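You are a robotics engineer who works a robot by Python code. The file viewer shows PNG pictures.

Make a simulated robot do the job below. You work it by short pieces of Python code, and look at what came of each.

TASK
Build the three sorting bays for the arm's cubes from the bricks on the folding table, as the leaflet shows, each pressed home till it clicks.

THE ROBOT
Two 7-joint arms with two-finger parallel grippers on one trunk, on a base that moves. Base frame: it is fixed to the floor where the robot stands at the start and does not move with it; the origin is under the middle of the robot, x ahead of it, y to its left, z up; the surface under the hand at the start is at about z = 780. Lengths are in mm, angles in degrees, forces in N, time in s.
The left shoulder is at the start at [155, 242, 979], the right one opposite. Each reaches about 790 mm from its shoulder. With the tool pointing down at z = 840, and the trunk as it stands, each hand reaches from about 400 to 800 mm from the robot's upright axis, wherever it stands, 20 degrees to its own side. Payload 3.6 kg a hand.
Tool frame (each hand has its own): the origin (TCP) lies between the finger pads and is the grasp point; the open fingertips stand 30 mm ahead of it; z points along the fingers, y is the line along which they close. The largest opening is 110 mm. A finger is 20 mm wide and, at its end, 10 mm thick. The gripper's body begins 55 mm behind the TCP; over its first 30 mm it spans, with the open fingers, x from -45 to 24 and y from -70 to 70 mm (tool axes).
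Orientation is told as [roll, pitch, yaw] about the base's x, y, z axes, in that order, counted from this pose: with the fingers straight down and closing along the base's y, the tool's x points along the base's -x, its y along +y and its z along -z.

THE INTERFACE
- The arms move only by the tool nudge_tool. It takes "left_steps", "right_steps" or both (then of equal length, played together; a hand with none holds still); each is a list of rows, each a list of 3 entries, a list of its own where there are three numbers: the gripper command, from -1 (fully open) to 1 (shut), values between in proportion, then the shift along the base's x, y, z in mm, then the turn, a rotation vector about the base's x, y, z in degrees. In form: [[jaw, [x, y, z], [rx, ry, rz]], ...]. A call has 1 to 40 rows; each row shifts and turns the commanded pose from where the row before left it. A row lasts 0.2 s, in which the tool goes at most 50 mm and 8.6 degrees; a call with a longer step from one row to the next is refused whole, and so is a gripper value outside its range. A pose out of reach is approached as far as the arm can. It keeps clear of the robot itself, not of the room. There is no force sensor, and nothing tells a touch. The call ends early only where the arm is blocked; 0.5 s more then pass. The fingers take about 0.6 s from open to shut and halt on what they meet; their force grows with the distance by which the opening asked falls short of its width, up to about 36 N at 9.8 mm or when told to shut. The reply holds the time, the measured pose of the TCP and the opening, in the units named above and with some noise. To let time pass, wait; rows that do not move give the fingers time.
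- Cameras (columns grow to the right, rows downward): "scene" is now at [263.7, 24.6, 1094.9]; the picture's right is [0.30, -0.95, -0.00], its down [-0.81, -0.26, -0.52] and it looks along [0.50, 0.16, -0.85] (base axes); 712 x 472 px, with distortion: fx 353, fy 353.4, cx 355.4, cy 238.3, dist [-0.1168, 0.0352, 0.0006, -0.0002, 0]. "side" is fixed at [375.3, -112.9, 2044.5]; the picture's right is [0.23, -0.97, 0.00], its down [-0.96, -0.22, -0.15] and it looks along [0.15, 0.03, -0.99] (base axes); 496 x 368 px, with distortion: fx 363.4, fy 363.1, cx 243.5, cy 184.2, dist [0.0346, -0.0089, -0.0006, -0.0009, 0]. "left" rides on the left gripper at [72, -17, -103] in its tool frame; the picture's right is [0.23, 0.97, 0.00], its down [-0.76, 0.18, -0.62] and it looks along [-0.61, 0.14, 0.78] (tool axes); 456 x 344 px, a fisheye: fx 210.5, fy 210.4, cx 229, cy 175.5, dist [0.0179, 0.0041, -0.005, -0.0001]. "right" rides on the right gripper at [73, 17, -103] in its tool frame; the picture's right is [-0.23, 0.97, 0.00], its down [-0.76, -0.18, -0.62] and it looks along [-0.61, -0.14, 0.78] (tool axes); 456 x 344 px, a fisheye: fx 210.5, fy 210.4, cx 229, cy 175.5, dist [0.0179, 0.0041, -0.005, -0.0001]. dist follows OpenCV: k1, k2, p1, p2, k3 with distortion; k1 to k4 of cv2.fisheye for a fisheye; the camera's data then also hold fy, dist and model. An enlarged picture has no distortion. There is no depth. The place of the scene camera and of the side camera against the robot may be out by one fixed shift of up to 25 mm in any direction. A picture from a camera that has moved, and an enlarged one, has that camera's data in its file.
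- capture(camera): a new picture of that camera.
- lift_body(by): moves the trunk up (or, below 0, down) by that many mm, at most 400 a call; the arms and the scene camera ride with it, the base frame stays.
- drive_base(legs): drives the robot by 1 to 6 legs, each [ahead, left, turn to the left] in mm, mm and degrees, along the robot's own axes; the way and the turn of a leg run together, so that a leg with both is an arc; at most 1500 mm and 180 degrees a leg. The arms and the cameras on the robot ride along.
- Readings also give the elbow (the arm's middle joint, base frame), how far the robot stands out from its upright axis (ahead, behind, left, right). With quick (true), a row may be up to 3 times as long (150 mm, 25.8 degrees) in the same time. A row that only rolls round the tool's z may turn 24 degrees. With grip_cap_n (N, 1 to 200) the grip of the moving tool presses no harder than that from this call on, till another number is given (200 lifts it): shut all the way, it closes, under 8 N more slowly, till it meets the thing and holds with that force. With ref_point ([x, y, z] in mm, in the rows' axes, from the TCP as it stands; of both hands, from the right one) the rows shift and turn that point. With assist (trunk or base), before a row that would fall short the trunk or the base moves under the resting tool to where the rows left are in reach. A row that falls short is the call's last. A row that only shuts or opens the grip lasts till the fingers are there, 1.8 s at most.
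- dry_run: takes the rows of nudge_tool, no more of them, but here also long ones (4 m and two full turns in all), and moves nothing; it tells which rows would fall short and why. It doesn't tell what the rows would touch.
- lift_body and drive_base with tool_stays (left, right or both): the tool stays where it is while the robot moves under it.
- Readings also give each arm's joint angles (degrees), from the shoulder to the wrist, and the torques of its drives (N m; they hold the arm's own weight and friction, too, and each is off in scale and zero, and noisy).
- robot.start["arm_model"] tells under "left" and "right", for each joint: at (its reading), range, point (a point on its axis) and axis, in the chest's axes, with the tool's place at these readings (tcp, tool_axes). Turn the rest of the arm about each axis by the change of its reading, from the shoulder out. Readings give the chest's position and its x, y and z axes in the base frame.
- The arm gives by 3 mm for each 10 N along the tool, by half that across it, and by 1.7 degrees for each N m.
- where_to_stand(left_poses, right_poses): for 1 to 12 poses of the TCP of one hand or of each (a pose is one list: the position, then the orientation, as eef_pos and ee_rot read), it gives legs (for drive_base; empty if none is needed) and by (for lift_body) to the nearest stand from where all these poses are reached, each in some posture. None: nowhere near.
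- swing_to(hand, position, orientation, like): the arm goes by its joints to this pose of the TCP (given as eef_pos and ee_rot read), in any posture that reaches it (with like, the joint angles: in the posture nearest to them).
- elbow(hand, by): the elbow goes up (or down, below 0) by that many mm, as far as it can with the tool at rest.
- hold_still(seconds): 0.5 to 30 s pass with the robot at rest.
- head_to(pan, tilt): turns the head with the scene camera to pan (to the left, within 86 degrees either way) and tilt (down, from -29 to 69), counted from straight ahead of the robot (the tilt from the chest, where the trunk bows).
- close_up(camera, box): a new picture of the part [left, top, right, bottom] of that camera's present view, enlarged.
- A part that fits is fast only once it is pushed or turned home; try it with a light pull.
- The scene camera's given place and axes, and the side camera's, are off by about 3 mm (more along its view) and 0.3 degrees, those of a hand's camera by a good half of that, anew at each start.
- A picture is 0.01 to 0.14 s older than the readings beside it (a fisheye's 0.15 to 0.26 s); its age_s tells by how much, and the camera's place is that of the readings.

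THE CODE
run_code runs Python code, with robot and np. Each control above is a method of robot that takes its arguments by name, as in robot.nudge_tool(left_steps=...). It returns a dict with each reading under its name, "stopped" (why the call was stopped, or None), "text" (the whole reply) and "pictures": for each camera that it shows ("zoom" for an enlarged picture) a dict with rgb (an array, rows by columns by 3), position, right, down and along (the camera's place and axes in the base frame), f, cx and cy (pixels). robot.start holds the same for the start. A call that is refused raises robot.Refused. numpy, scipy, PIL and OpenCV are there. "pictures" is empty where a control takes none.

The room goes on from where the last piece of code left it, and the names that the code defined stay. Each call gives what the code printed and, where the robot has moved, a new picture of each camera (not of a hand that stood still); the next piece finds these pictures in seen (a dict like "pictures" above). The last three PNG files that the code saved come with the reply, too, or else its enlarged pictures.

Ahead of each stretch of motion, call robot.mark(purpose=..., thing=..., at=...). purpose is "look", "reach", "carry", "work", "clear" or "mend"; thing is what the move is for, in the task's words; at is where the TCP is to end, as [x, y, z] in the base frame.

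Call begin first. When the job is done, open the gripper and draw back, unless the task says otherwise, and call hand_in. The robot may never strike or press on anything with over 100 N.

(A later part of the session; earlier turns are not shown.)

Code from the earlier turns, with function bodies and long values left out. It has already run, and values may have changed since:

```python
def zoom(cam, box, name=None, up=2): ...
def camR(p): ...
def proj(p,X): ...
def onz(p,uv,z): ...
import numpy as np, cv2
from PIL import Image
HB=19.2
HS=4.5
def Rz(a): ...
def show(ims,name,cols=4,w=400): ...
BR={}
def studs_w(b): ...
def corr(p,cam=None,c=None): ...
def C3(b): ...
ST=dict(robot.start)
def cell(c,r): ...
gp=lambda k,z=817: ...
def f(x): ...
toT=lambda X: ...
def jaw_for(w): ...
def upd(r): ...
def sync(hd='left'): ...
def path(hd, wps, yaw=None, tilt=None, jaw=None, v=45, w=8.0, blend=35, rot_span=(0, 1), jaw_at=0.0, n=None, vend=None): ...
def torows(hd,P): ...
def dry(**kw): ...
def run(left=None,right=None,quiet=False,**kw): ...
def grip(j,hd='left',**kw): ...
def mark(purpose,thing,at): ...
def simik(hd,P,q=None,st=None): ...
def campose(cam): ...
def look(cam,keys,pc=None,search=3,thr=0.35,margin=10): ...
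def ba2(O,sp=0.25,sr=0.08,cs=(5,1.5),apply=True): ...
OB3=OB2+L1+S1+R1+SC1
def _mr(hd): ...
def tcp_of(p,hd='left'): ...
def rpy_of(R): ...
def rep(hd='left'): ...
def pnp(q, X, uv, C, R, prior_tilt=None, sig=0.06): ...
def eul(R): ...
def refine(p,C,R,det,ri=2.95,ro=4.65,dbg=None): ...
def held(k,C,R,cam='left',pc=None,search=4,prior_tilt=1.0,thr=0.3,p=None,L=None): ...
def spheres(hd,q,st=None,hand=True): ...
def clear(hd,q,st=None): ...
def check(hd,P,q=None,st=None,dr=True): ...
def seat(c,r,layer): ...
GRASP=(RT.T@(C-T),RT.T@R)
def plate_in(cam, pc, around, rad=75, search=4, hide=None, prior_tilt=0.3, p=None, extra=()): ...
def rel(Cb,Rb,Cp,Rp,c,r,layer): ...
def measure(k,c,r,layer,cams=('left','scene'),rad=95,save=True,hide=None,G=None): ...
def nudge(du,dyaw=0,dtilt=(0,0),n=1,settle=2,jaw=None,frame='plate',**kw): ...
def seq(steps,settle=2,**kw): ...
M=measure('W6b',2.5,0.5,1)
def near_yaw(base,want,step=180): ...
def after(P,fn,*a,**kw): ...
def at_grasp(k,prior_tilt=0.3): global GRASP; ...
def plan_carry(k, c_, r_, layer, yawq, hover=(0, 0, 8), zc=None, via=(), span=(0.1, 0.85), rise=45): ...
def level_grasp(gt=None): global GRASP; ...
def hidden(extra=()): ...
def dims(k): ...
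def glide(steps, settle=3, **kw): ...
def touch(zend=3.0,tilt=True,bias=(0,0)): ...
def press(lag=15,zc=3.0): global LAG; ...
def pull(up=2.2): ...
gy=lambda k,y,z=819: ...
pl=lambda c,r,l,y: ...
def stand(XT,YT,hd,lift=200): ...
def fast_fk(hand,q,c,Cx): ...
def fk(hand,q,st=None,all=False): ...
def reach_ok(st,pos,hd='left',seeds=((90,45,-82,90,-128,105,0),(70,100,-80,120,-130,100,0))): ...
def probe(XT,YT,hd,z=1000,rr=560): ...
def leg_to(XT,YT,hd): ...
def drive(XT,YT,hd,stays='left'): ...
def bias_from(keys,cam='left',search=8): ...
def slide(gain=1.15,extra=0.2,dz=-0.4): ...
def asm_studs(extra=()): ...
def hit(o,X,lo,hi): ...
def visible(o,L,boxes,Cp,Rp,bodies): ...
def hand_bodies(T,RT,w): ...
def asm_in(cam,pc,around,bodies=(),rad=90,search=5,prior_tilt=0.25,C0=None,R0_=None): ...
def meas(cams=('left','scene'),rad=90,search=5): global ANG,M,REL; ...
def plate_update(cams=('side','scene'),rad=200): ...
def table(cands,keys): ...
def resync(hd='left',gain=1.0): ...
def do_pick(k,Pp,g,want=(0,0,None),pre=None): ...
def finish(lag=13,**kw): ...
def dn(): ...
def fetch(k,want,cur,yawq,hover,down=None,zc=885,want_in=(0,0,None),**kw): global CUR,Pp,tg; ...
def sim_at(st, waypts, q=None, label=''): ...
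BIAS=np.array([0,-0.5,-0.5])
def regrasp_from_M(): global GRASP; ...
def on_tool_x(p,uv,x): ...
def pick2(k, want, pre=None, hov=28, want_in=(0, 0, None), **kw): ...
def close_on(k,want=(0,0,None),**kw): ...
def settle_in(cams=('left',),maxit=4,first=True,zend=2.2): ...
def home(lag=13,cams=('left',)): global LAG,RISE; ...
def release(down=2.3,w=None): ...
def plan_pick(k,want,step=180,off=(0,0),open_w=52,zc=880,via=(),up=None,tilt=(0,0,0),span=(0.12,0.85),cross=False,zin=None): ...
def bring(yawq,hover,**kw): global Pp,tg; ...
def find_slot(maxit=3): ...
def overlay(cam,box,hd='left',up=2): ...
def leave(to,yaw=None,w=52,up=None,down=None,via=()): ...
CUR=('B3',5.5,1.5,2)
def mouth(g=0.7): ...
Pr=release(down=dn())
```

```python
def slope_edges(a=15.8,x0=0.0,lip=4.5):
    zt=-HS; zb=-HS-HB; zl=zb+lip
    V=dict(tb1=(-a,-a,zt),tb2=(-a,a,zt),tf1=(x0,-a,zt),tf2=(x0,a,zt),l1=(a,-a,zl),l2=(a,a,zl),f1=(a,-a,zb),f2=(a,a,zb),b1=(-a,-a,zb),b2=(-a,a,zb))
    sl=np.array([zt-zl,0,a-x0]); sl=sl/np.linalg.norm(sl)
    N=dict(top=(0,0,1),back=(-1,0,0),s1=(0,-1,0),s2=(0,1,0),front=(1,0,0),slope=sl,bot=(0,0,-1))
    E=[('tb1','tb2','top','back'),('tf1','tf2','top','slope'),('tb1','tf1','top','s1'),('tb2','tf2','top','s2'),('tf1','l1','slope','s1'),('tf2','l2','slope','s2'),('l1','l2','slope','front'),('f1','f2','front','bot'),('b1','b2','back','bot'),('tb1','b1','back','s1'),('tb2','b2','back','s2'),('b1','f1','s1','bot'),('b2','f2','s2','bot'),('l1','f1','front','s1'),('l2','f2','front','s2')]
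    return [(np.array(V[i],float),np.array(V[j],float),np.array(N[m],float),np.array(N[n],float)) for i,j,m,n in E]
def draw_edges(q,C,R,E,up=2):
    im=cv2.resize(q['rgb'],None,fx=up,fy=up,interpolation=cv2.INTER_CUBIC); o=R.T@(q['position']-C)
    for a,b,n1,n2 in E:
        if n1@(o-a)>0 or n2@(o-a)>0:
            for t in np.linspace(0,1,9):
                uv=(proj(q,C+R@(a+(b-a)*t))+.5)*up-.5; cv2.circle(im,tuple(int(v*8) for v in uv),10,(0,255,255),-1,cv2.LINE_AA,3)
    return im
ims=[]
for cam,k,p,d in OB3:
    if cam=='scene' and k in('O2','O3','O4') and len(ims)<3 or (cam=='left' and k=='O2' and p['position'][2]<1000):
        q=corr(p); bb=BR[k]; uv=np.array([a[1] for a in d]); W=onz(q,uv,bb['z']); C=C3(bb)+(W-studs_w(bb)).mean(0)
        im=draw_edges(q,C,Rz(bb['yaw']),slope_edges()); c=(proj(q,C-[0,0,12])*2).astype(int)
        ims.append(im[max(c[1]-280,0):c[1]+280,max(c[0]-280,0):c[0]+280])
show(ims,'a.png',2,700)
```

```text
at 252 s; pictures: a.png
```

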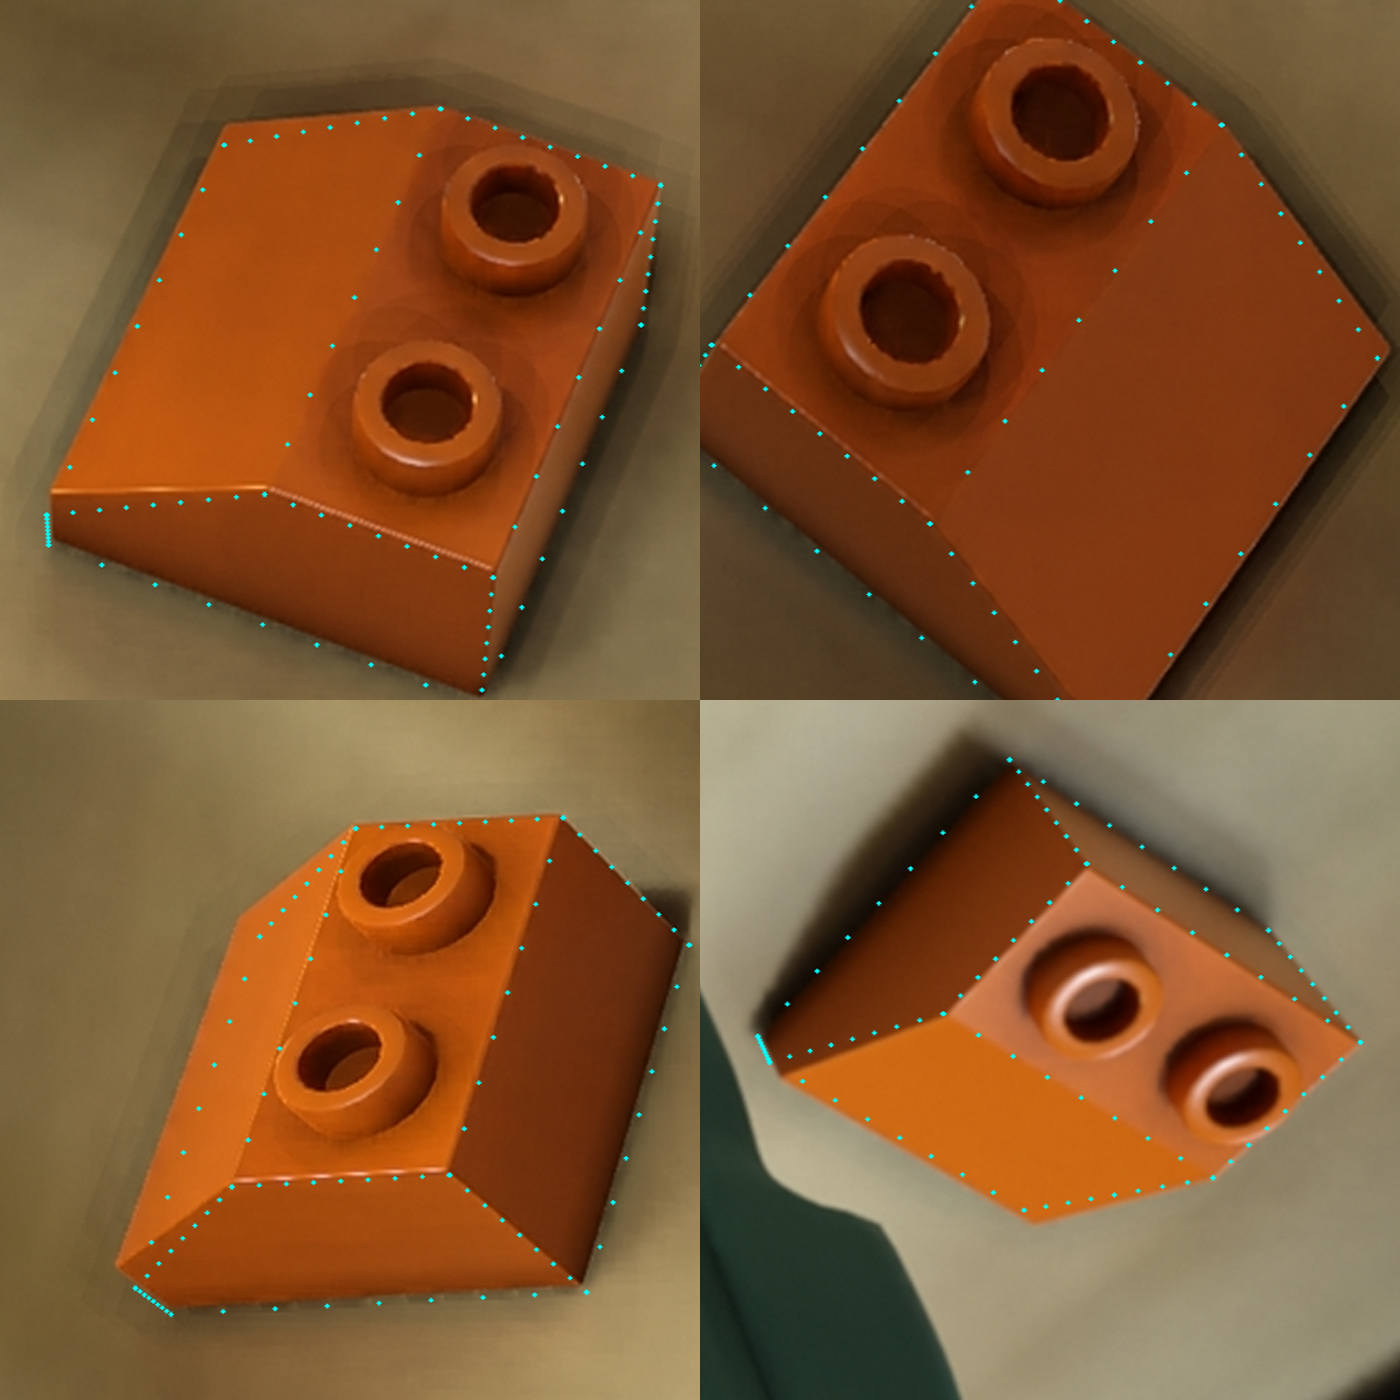

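```python
import inspect
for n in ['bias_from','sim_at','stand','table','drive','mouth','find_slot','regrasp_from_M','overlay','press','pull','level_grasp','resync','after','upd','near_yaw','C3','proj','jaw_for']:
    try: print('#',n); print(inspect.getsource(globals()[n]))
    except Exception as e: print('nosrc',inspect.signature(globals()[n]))
p=campose('scene'); Image.fromarray(p['rgb']).resize((1424,944),Image.LANCZOS).save('a.png')
p=campose('side'); Image.fromarray(p['rgb']).resize((1488,1104),Image.LANCZOS).save('b.png')
p=campose('left'); Image.fromarray(p['rgb']).resize((912,688),Image.LANCZOS).save('c.png')
```

```text
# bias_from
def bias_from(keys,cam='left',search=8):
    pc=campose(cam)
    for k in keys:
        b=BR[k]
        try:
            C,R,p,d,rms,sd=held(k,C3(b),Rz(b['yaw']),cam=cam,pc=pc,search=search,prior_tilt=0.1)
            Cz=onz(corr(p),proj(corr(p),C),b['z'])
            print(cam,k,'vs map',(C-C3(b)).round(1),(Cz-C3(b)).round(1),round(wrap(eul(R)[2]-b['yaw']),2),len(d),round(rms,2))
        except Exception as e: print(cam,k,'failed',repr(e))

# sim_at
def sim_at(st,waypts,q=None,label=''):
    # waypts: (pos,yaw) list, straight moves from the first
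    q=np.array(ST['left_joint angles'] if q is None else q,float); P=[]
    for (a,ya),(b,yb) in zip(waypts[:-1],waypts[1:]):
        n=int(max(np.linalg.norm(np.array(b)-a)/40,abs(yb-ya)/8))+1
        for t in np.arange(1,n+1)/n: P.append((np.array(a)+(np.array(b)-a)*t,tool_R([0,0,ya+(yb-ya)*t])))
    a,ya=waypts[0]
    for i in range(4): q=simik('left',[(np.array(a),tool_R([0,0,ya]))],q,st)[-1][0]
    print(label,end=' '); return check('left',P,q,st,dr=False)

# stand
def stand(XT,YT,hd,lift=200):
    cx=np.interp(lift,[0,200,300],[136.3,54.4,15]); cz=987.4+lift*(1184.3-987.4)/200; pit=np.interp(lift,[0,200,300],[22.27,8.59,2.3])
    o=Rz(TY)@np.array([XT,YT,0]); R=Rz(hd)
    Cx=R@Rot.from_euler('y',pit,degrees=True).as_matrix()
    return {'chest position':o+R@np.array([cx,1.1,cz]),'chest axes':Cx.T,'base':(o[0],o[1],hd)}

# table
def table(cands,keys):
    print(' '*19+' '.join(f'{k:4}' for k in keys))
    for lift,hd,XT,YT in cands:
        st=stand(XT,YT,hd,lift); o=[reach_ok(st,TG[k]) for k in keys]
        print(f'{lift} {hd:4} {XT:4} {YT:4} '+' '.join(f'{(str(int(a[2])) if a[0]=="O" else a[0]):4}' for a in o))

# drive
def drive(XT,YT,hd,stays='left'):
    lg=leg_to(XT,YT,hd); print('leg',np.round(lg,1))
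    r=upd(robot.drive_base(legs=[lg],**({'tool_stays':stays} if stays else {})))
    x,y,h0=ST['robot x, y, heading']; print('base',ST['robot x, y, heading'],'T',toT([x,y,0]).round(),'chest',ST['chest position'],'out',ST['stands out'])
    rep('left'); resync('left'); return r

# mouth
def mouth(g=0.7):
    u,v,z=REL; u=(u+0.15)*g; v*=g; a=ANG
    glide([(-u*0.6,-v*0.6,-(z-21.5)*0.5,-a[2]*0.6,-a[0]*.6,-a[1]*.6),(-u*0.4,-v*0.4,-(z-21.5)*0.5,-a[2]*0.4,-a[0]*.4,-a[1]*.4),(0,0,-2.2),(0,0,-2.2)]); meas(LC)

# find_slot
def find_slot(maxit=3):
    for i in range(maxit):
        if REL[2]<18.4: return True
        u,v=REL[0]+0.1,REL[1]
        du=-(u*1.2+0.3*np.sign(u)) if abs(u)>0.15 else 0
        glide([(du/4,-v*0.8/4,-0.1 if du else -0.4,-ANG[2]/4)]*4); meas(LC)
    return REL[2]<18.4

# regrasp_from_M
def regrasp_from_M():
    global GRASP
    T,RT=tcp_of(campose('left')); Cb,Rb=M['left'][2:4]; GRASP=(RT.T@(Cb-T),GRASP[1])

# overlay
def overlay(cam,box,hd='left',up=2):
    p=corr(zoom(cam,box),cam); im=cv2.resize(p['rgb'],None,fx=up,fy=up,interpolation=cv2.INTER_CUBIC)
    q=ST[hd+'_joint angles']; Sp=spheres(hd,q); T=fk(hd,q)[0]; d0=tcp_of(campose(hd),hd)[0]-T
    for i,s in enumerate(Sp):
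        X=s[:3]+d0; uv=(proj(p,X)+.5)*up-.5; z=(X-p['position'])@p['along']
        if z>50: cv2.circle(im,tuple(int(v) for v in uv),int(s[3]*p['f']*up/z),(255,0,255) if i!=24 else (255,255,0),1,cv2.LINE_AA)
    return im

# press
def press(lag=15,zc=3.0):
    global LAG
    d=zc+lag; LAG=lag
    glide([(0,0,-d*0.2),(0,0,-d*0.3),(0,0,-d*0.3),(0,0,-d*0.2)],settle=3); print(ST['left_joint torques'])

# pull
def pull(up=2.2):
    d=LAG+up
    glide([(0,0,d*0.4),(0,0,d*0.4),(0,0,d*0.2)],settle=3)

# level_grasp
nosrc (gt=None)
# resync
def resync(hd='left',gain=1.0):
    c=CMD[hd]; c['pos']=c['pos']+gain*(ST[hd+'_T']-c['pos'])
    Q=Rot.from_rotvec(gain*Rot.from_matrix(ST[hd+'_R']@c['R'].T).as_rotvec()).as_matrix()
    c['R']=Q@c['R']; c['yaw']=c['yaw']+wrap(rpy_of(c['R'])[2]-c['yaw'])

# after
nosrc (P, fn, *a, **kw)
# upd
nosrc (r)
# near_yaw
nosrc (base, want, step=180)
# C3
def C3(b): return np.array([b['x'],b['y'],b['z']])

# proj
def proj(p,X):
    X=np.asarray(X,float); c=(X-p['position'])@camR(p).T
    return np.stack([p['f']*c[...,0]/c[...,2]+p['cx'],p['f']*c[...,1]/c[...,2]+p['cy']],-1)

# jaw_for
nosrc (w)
at 252 s; pictures: a.png, b.png, c.png
```

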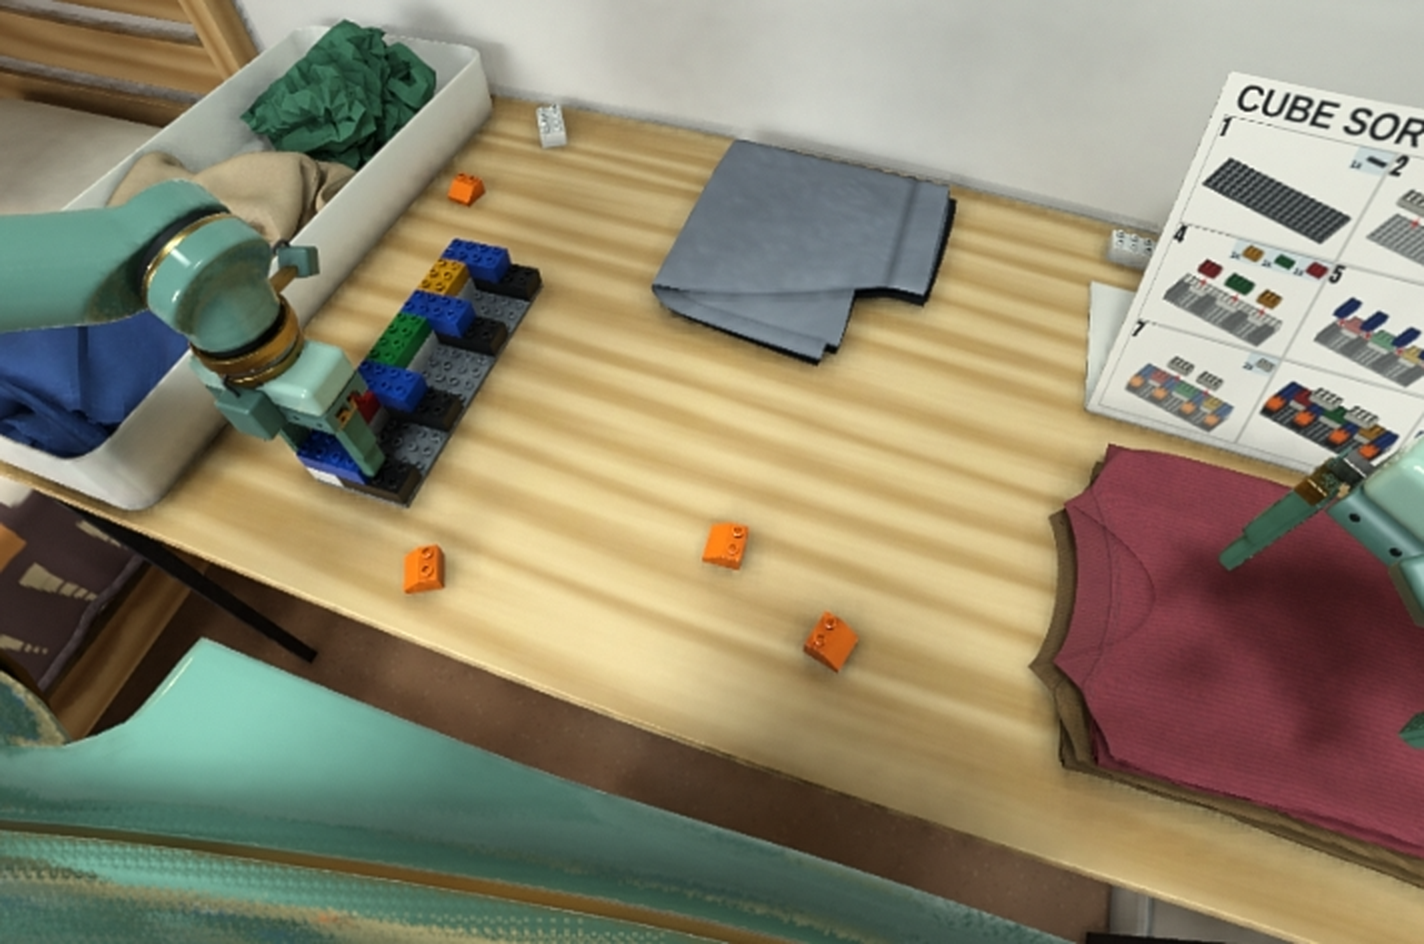

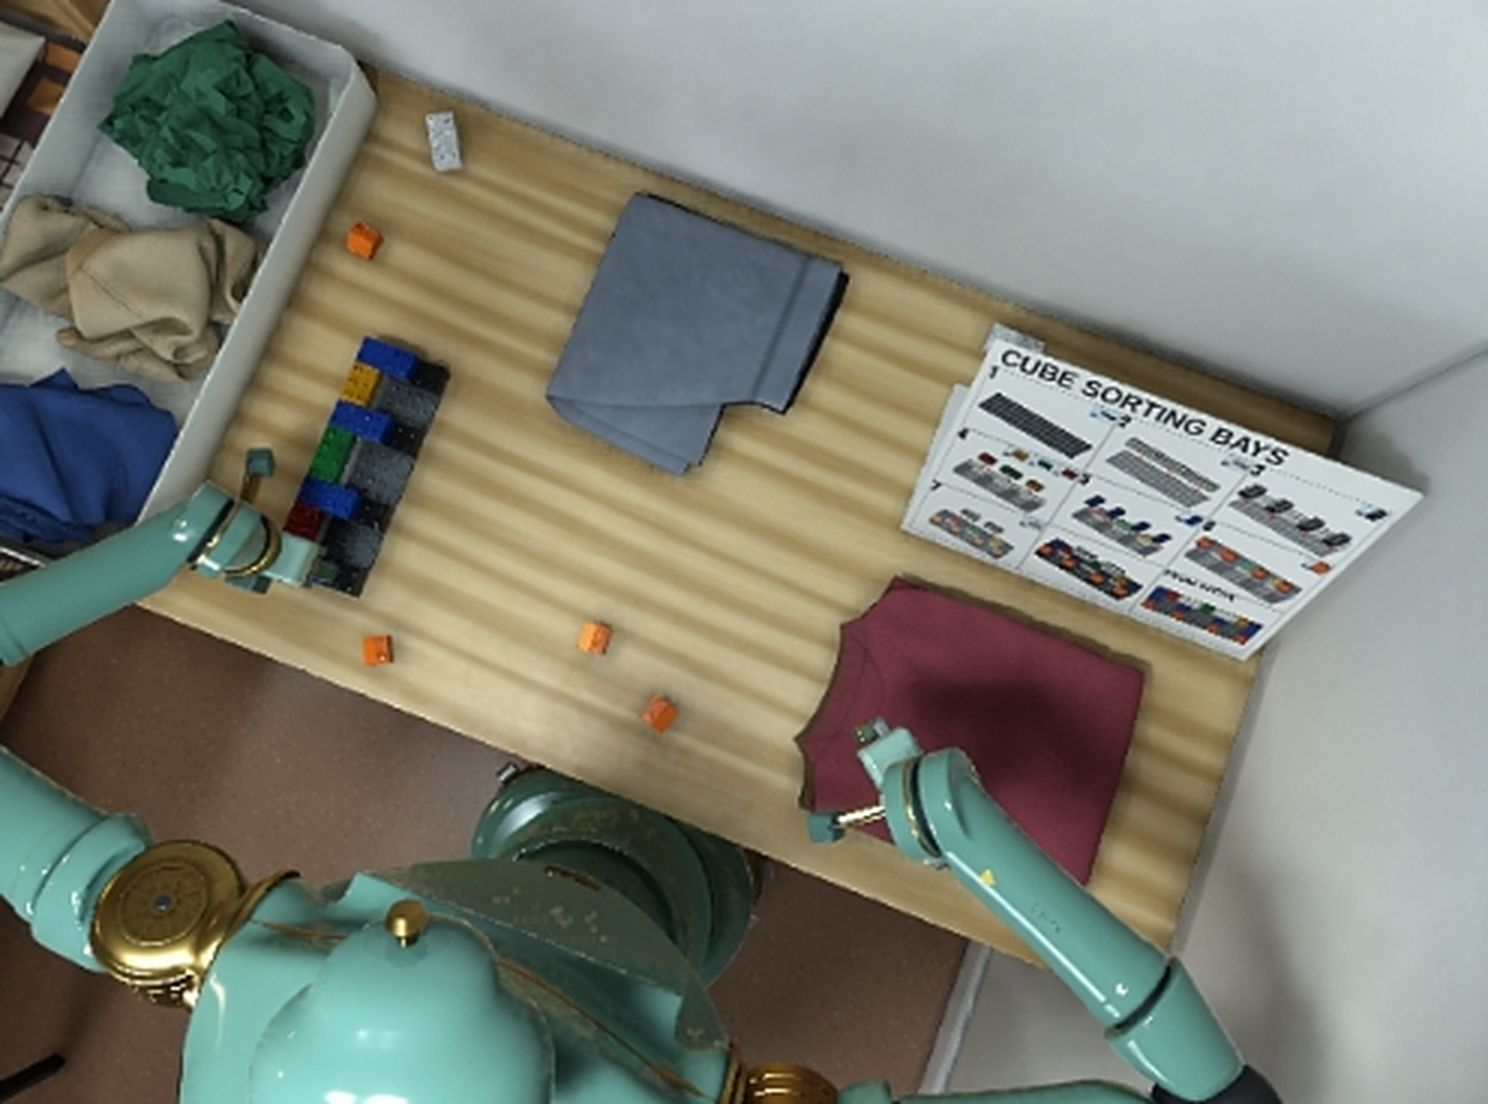

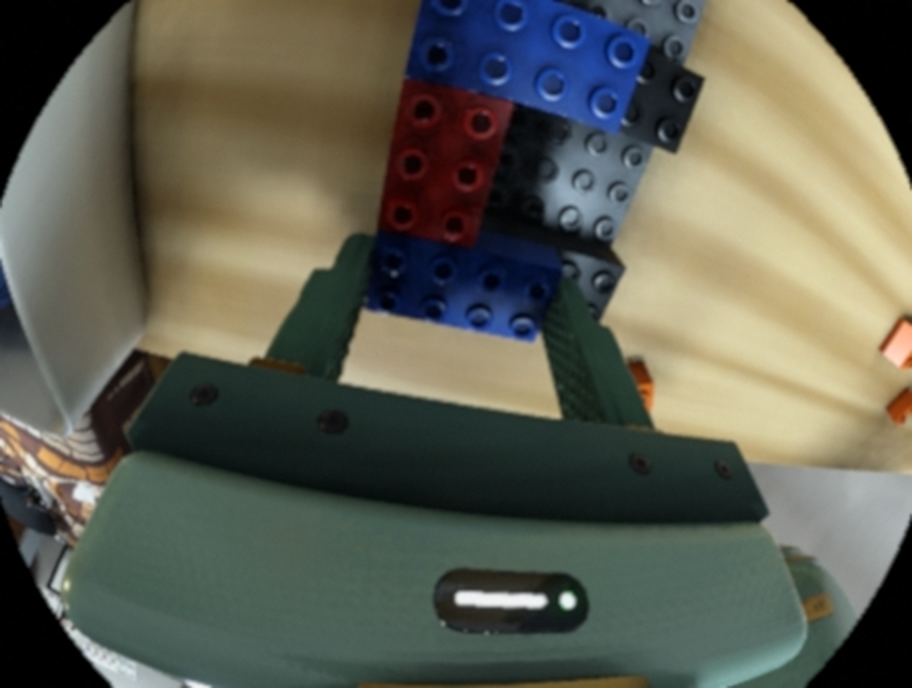

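```python
p=zoom('side',[385,170,445,215],'a.png',up=3)
p=zoom('scene',[550,155,640,225],'b.png',up=2)
p=zoom('scene',[622,175,712,245],'c.png',up=2)
```

```text
at 252 s; pictures: a.png, b.png, c.png
```

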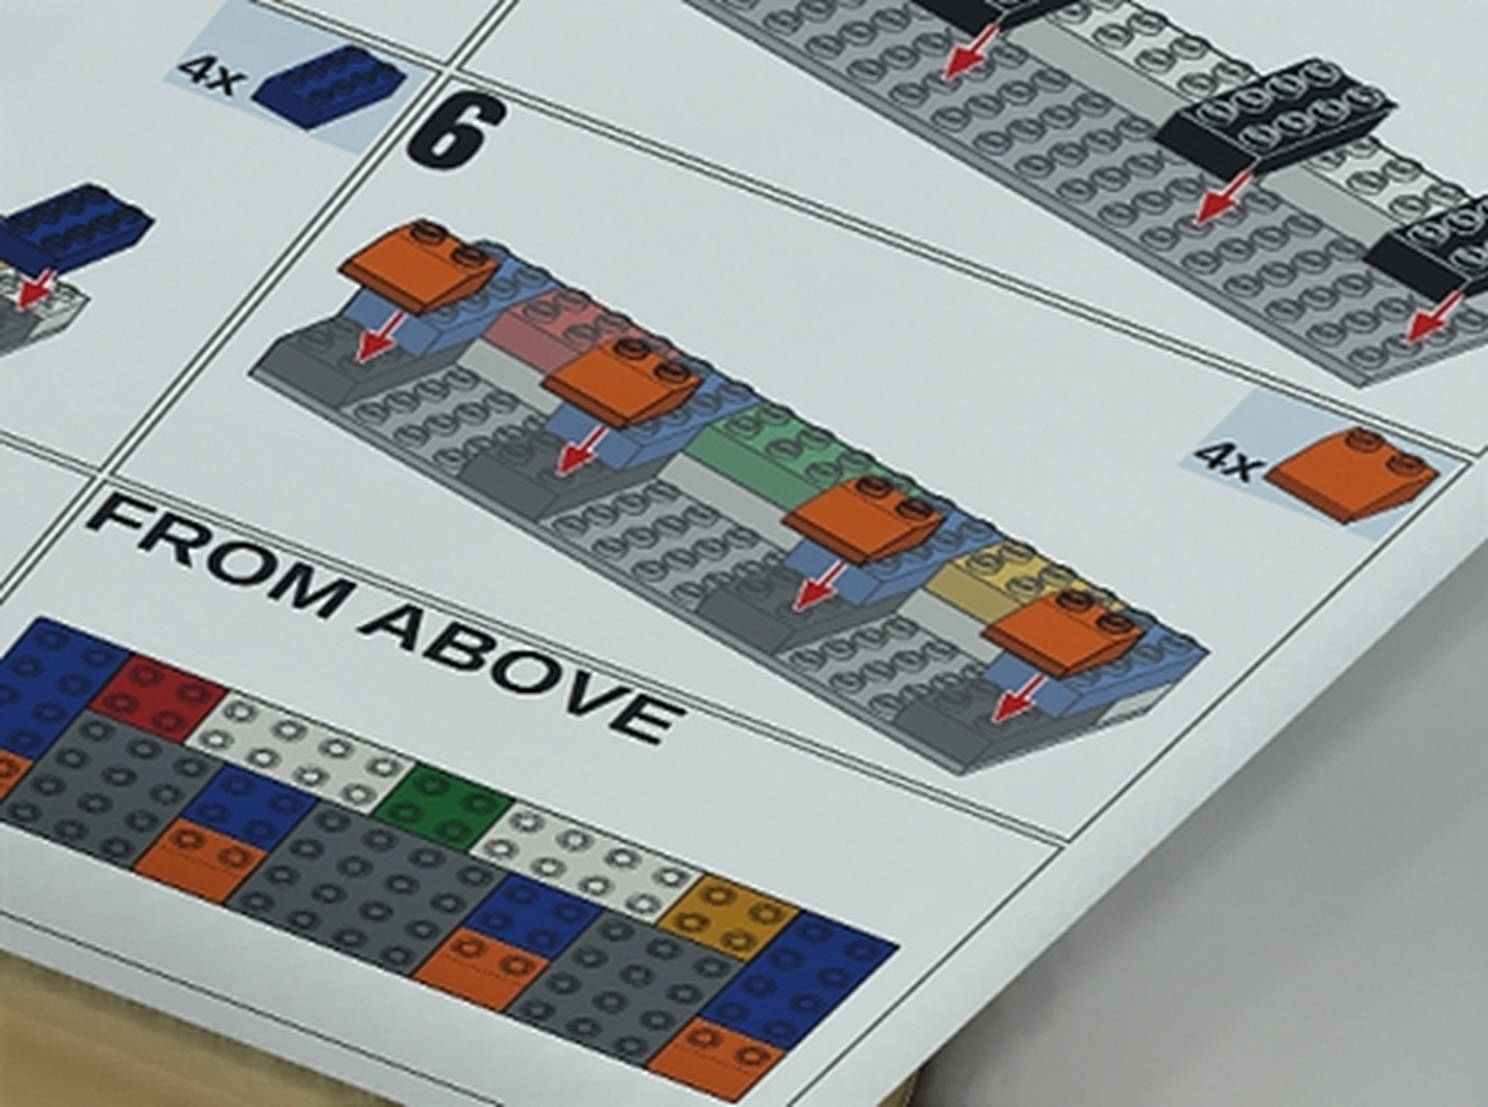

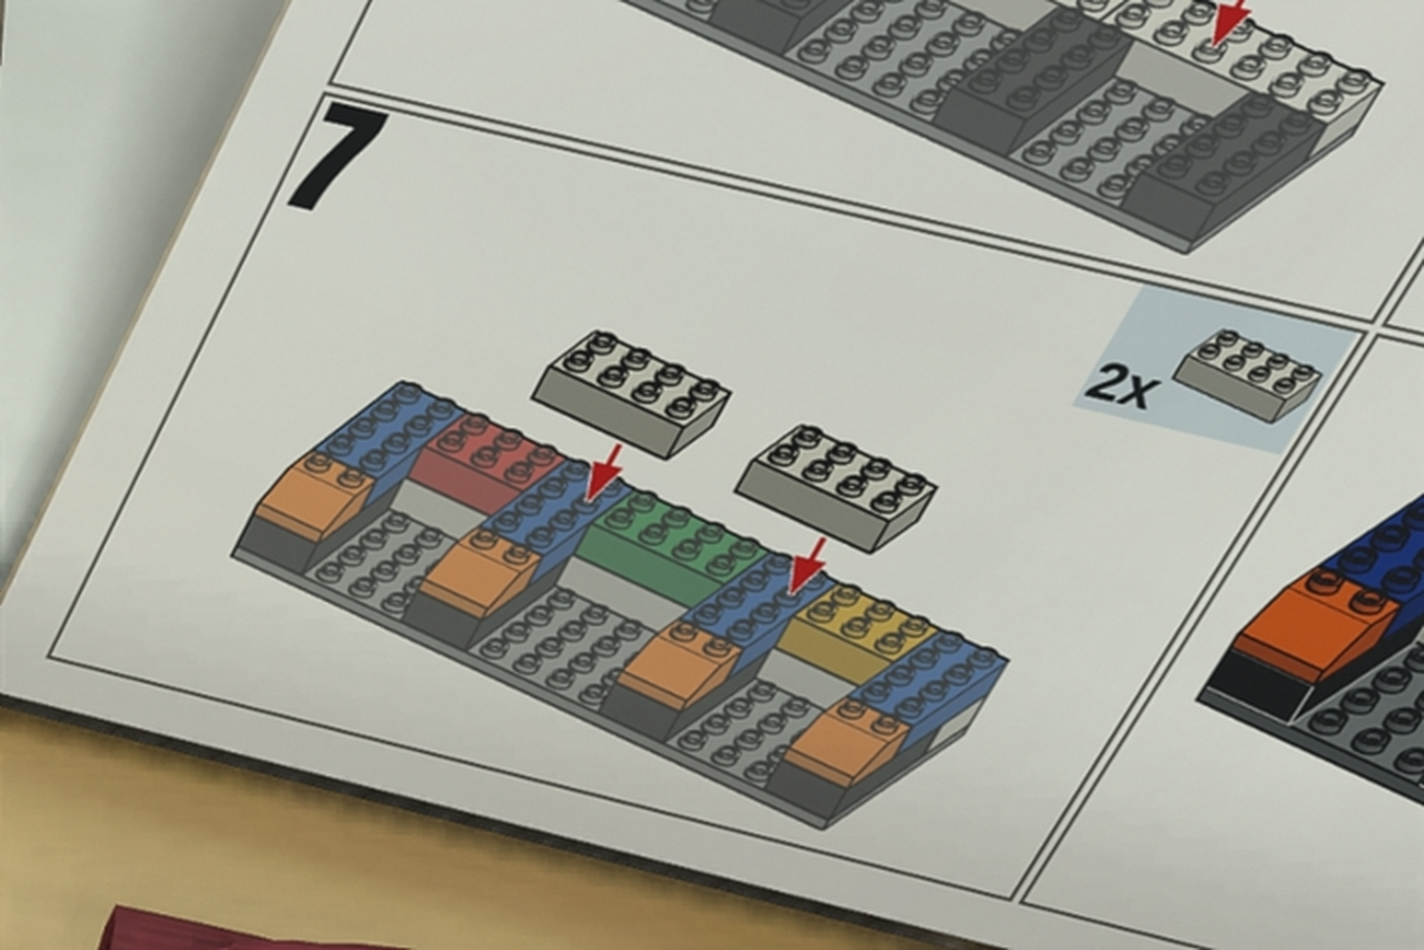

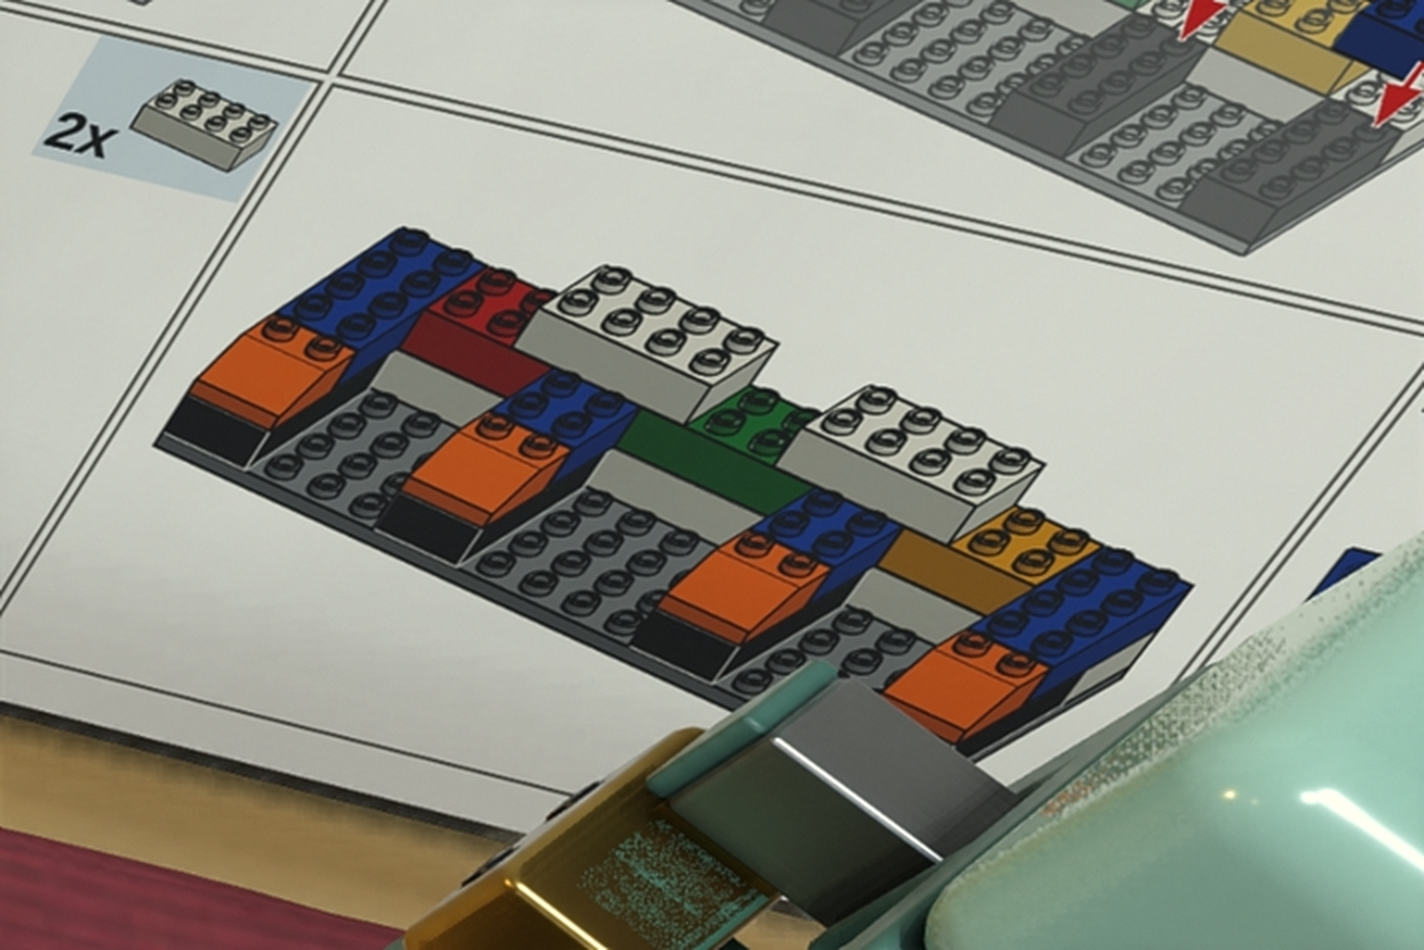

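```python
E=slope_edges(15.6,0,7.7)
def zoom_on(cam,X,half=30,pc=None):
    pc=corr(pc or campose(cam),cam)
    # project with distortion
    c=(np.asarray(X)-pc['position'])@camR(pc).T
    K=np.array([[pc['f'],0,pc['cx']],[0,pc.get('fy',pc['f']),pc['cy']],[0,0,1]])
    if pc.get('model')=='fisheye':
        uv=cv2.fisheye.projectPoints(c.reshape(1,1,3),np.zeros(3),np.zeros(3),K,np.array(pc['dist'],float))[0].ravel()
    else:
        uv=cv2.projectPoints(c.reshape(1,3),np.zeros(3),np.zeros(3),K,np.array(pc['dist'],float))[0].ravel()
    H,W=pc['rgb'].shape[:2]; hw=half*W/H
    box=[int(round(v)) for v in (max(uv[0]-hw,0),max(uv[1]-half,0),min(uv[0]+hw,W),min(uv[1]+half,H))]
    return corr(zoom(cam,box),cam)
ims=[]
for k in ['O4','O2','O3','O1']:
    b=BR[k]; q=zoom_on('scene',C3(b)-[0,0,12],half=30)
    ims.append(draw_edges(q,C3(b),Rz(b['yaw']),E,up=1))
print([i.shape for i in ims])
show(ims,'a.png',cols=2,w=700)
print(HS,HB,BIAS,GRASP)
```

```text
[(475, 712, 3), (475, 712, 3), (475, 712, 3), (475, 712, 3)]
4.5 19.2 [ 0.  -0.5 -0.5] (array([-0.07745991,  0.05009503, 15.73506762]), array([[-0.00127467,  0.99999638, -0.00237142],
       [ 0.99999575,  0.00126844, -0.0026241 ],
       [-0.00262108, -0.00237476, -0.99999375]]))
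at 252 s; pictures: a.png
```

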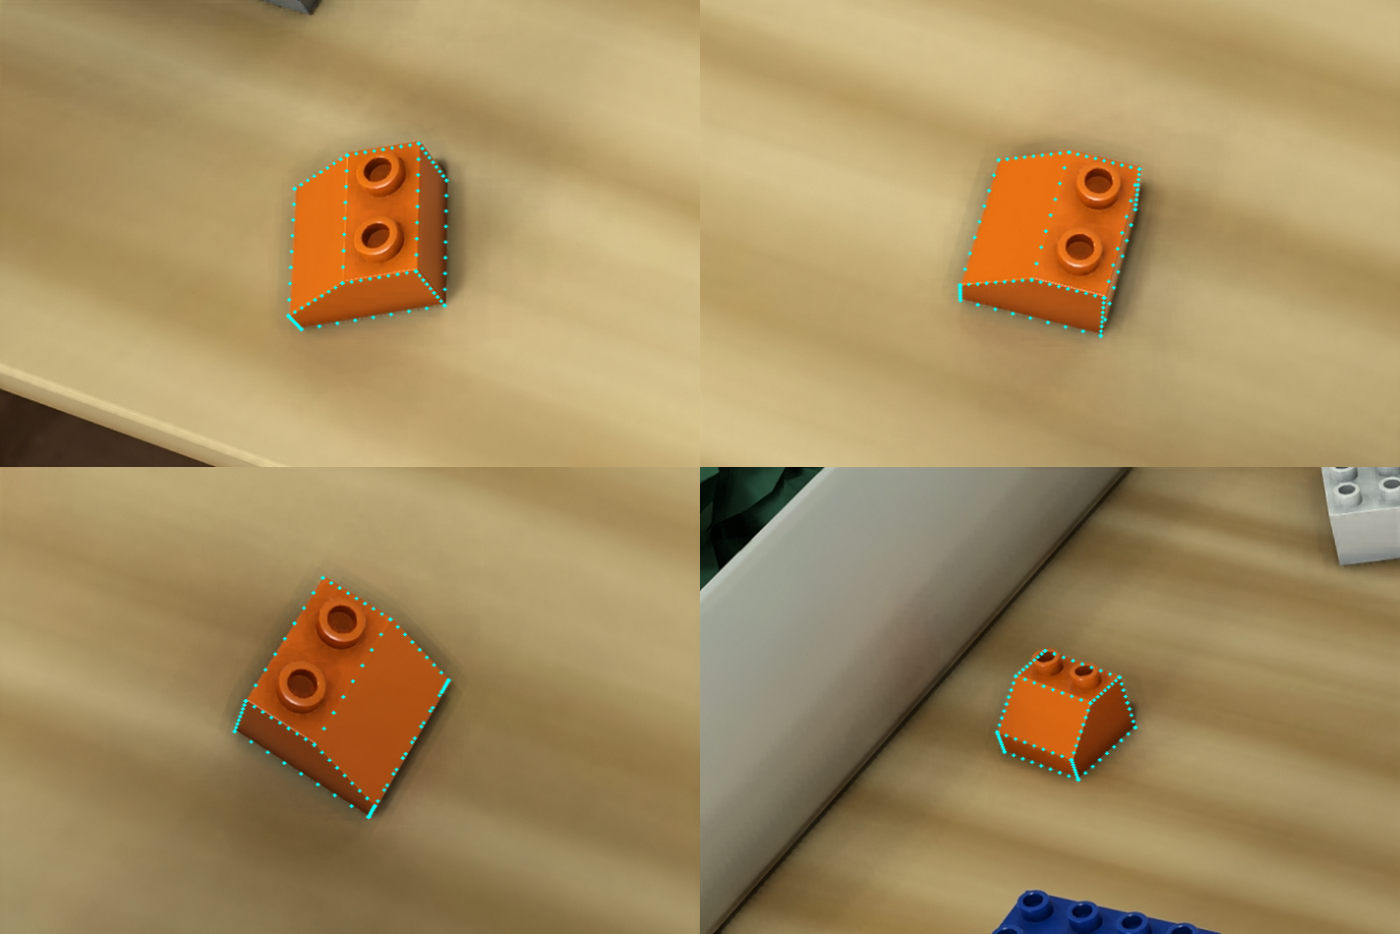

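```python
fetch('O4',111.5,(0.5,4.5,2),263.8,None,zc=888,open_w=50)
print(GRASP[0].round(2), eul(ST['left_R']@GRASP[1]))
T,RT=tcp_of(campose('left')); C=T+RT@GRASP[0]; R=RT@GRASP[1]
q=zoom_on('left',C-[0,0,10],half=40)
Image.fromarray(draw_edges(q,C,R,E,up=2)).save('b.png')
```

```text
16 rows; end q [67, 77, -98, 134, -147, 81, -21] maxerr 0.2 elb [235, 545, 1130] clear {} 
t=255.6 left tcp [344.3 306.3 819.4] [ -0.03  -0.19 111.7 ] err [-0.8 -0.  -0. ] [0.19 0.04 0.22] w 50.4 q [69, 77, -101, 134, -147, 80, -20] elb [234, 544, 1133]
O4 in tool [-0.13 -0.25 16.35] yaw diff -0.14 n 2 rms 0.0 vs map [-0.7  0.2 -1.5]
t=257.1 left tcp [344.5 305.3 819.2] [ -0.09  -0.27 111.69] err [-0.9 -1.2  1.3] [0.28 0.01 0.21] w 30.3 q [69, 77, -100, 134, -147, 80, -20] elb [239, 544, 1133]
O4 in tool [-1.2   0.14 16.06] yaw diff -0.13 n 2 rms 0.0 vs map [-1.3  0.2 -1.5]
scene plate [547.86 377.71 791.97] [548.08 377.91 791.68] [-0.01 -0.03 -6.11] 69 0.09
side plate [547.43 377.86 791.64] [547.42 377.84 791.68] [-0.05  0.02 -6.07] 98 0.16
[-1.2   0.14 16.06] [ -0.           0.         111.55547445]
at 257 s; pictures: scene, left, side, a.png, b.png
```

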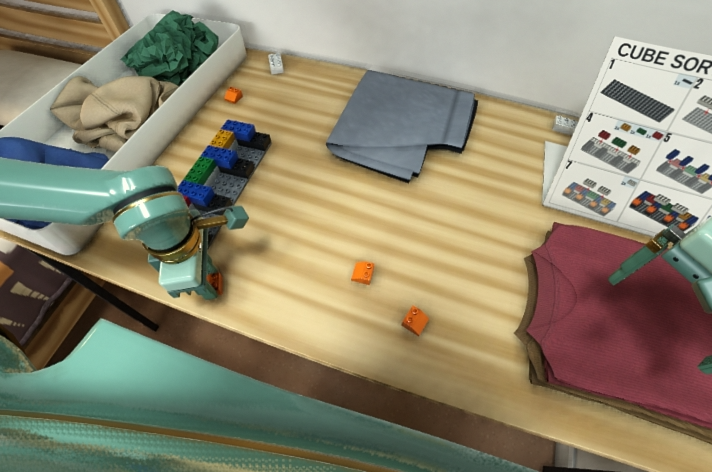

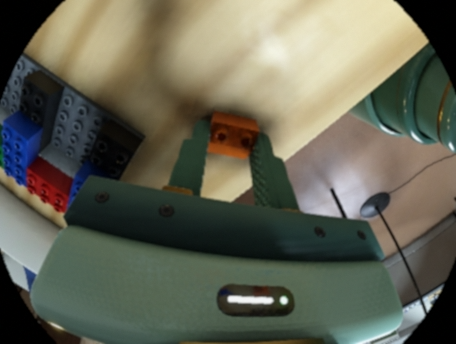

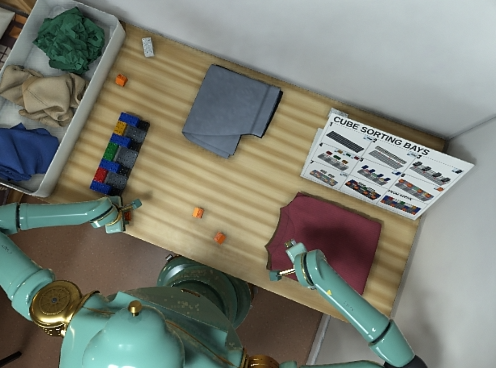

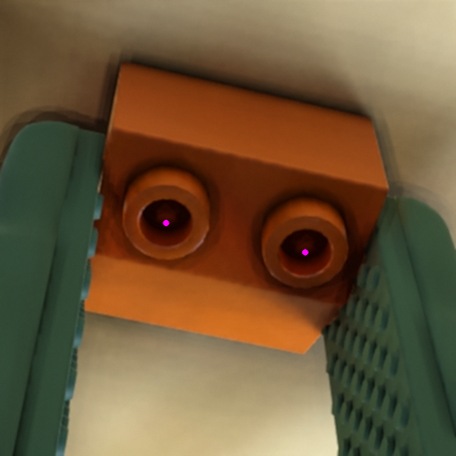

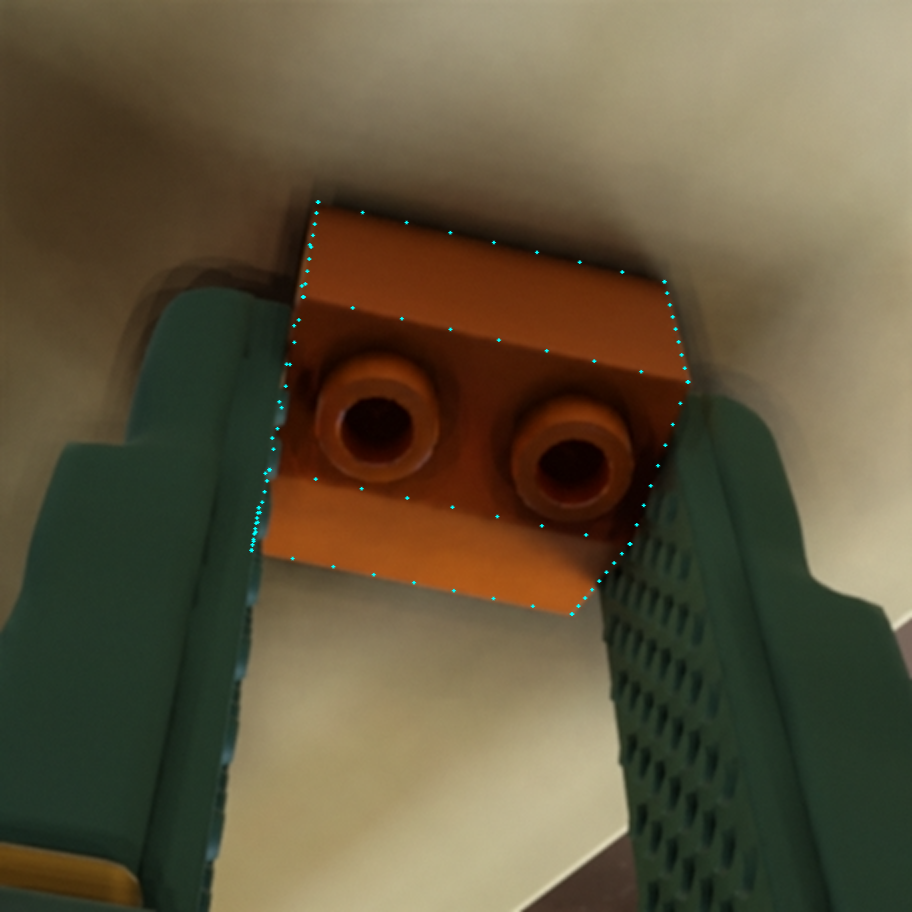

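```python
print(CUR)
bring(263.8,(0,-5.5,9),zc=888)
print(REL,ANG, eul(M['left'][3]))
```

```text
('O4', 0.5, 4.5, 2)
26 rows; end q [68, 80, -85, 122, -133, 85, 111] maxerr 0.2 elb [228, 551, 1145] clear {} 
t=262.4 left tcp [417.7 355.5 851.3] [  0.21  -0.14 -96.23] err [ 0.8  0.5 -3.3] [ 0.1  -0.32 -0.25] w 30.3 q [69, 80, -87, 122, -133, 84, 111] elb [229, 553, 1144]
left: rel [ 0.8  -4.77  7.09] ang [ 0.27 -0.33 -0.11] | brick n=2 rms=0.00 sd=[0.09 0.36 0.65] in tool [-1.15  0.1  15.99] | asm n=25 rms=0.06 [548.14 376.8  789.7 ] [-0.14  0.03 -6.3 ]
REL [ 0.8  -4.77  7.09] [ 0.27 -0.33 -0.11]
[ 0.80283498 -4.77171306  7.09377925] [ 0.27193953 -0.3337669  -0.10811848] [  0.30256702   0.13150698 -96.40629284]
at 262 s; pictures: scene, left, side, a.png
```

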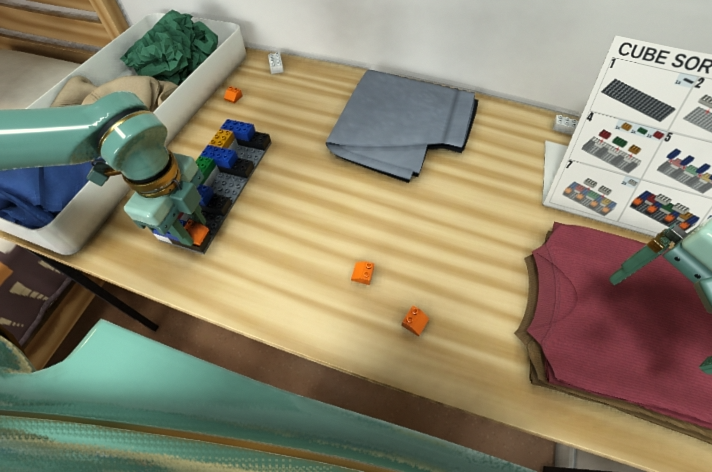

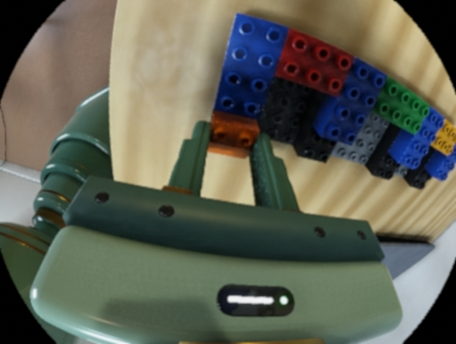

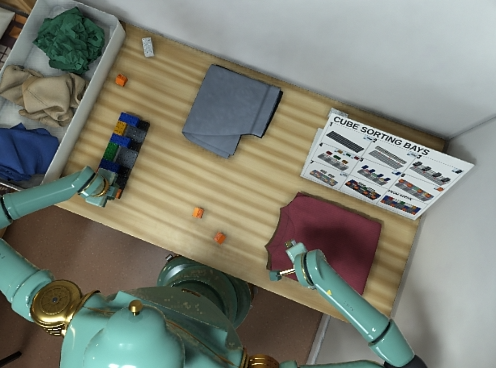

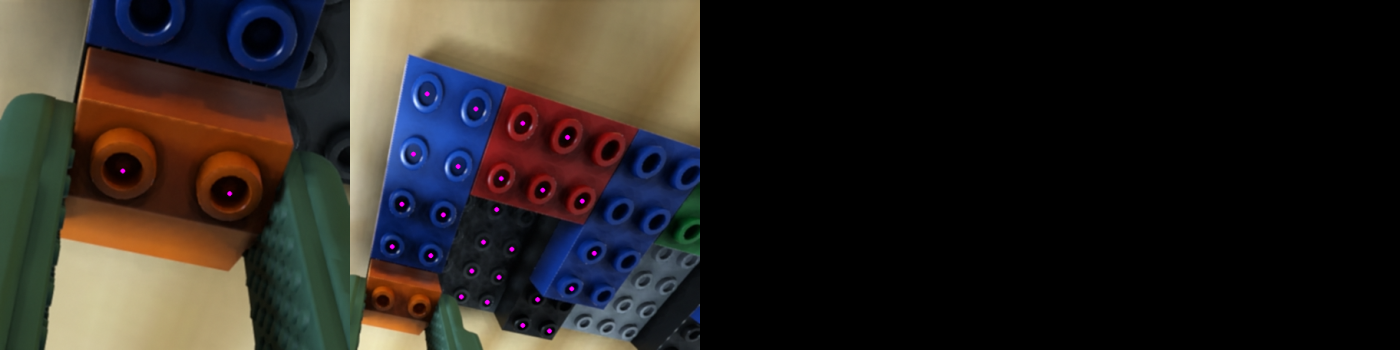

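```python
try:
    meas(('left','scene'),search=5)
except Exception as e: print(repr(e))
print(M.keys(), [type(x) for x in M['left']], len(M['left']))
Cb,Rb=M['left'][2:4]
q=zoom_on('scene',Cb-[0,0,10],half=40)
Image.fromarray(q['rgb']).resize((1424,950),Image.LANCZOS).save('b.png')
```

```text
left: rel [ 0.8  -4.77  7.07] ang [ 0.3  -0.34 -0.15] | brick n=2 rms=0.00 sd=[0.09 0.36 0.65] in tool [-1.14  0.1  15.98] | asm n=26 rms=0.07 [548.13 376.78 789.7 ] [-0.17  0.03 -6.3 ]
scene failed RuntimeError('brick hidden')
REL [ 0.8  -4.77  7.07] [ 0.3  -0.34 -0.15]
dict_keys(['left']) [<class 'numpy.ndarray'>, <class 'numpy.ndarray'>, <class 'numpy.ndarray'>, <class 'numpy.ndarray'>, <class 'numpy.ndarray'>, <class 'numpy.ndarray'>] 6
at 262 s; pictures: a.png, b.png
```

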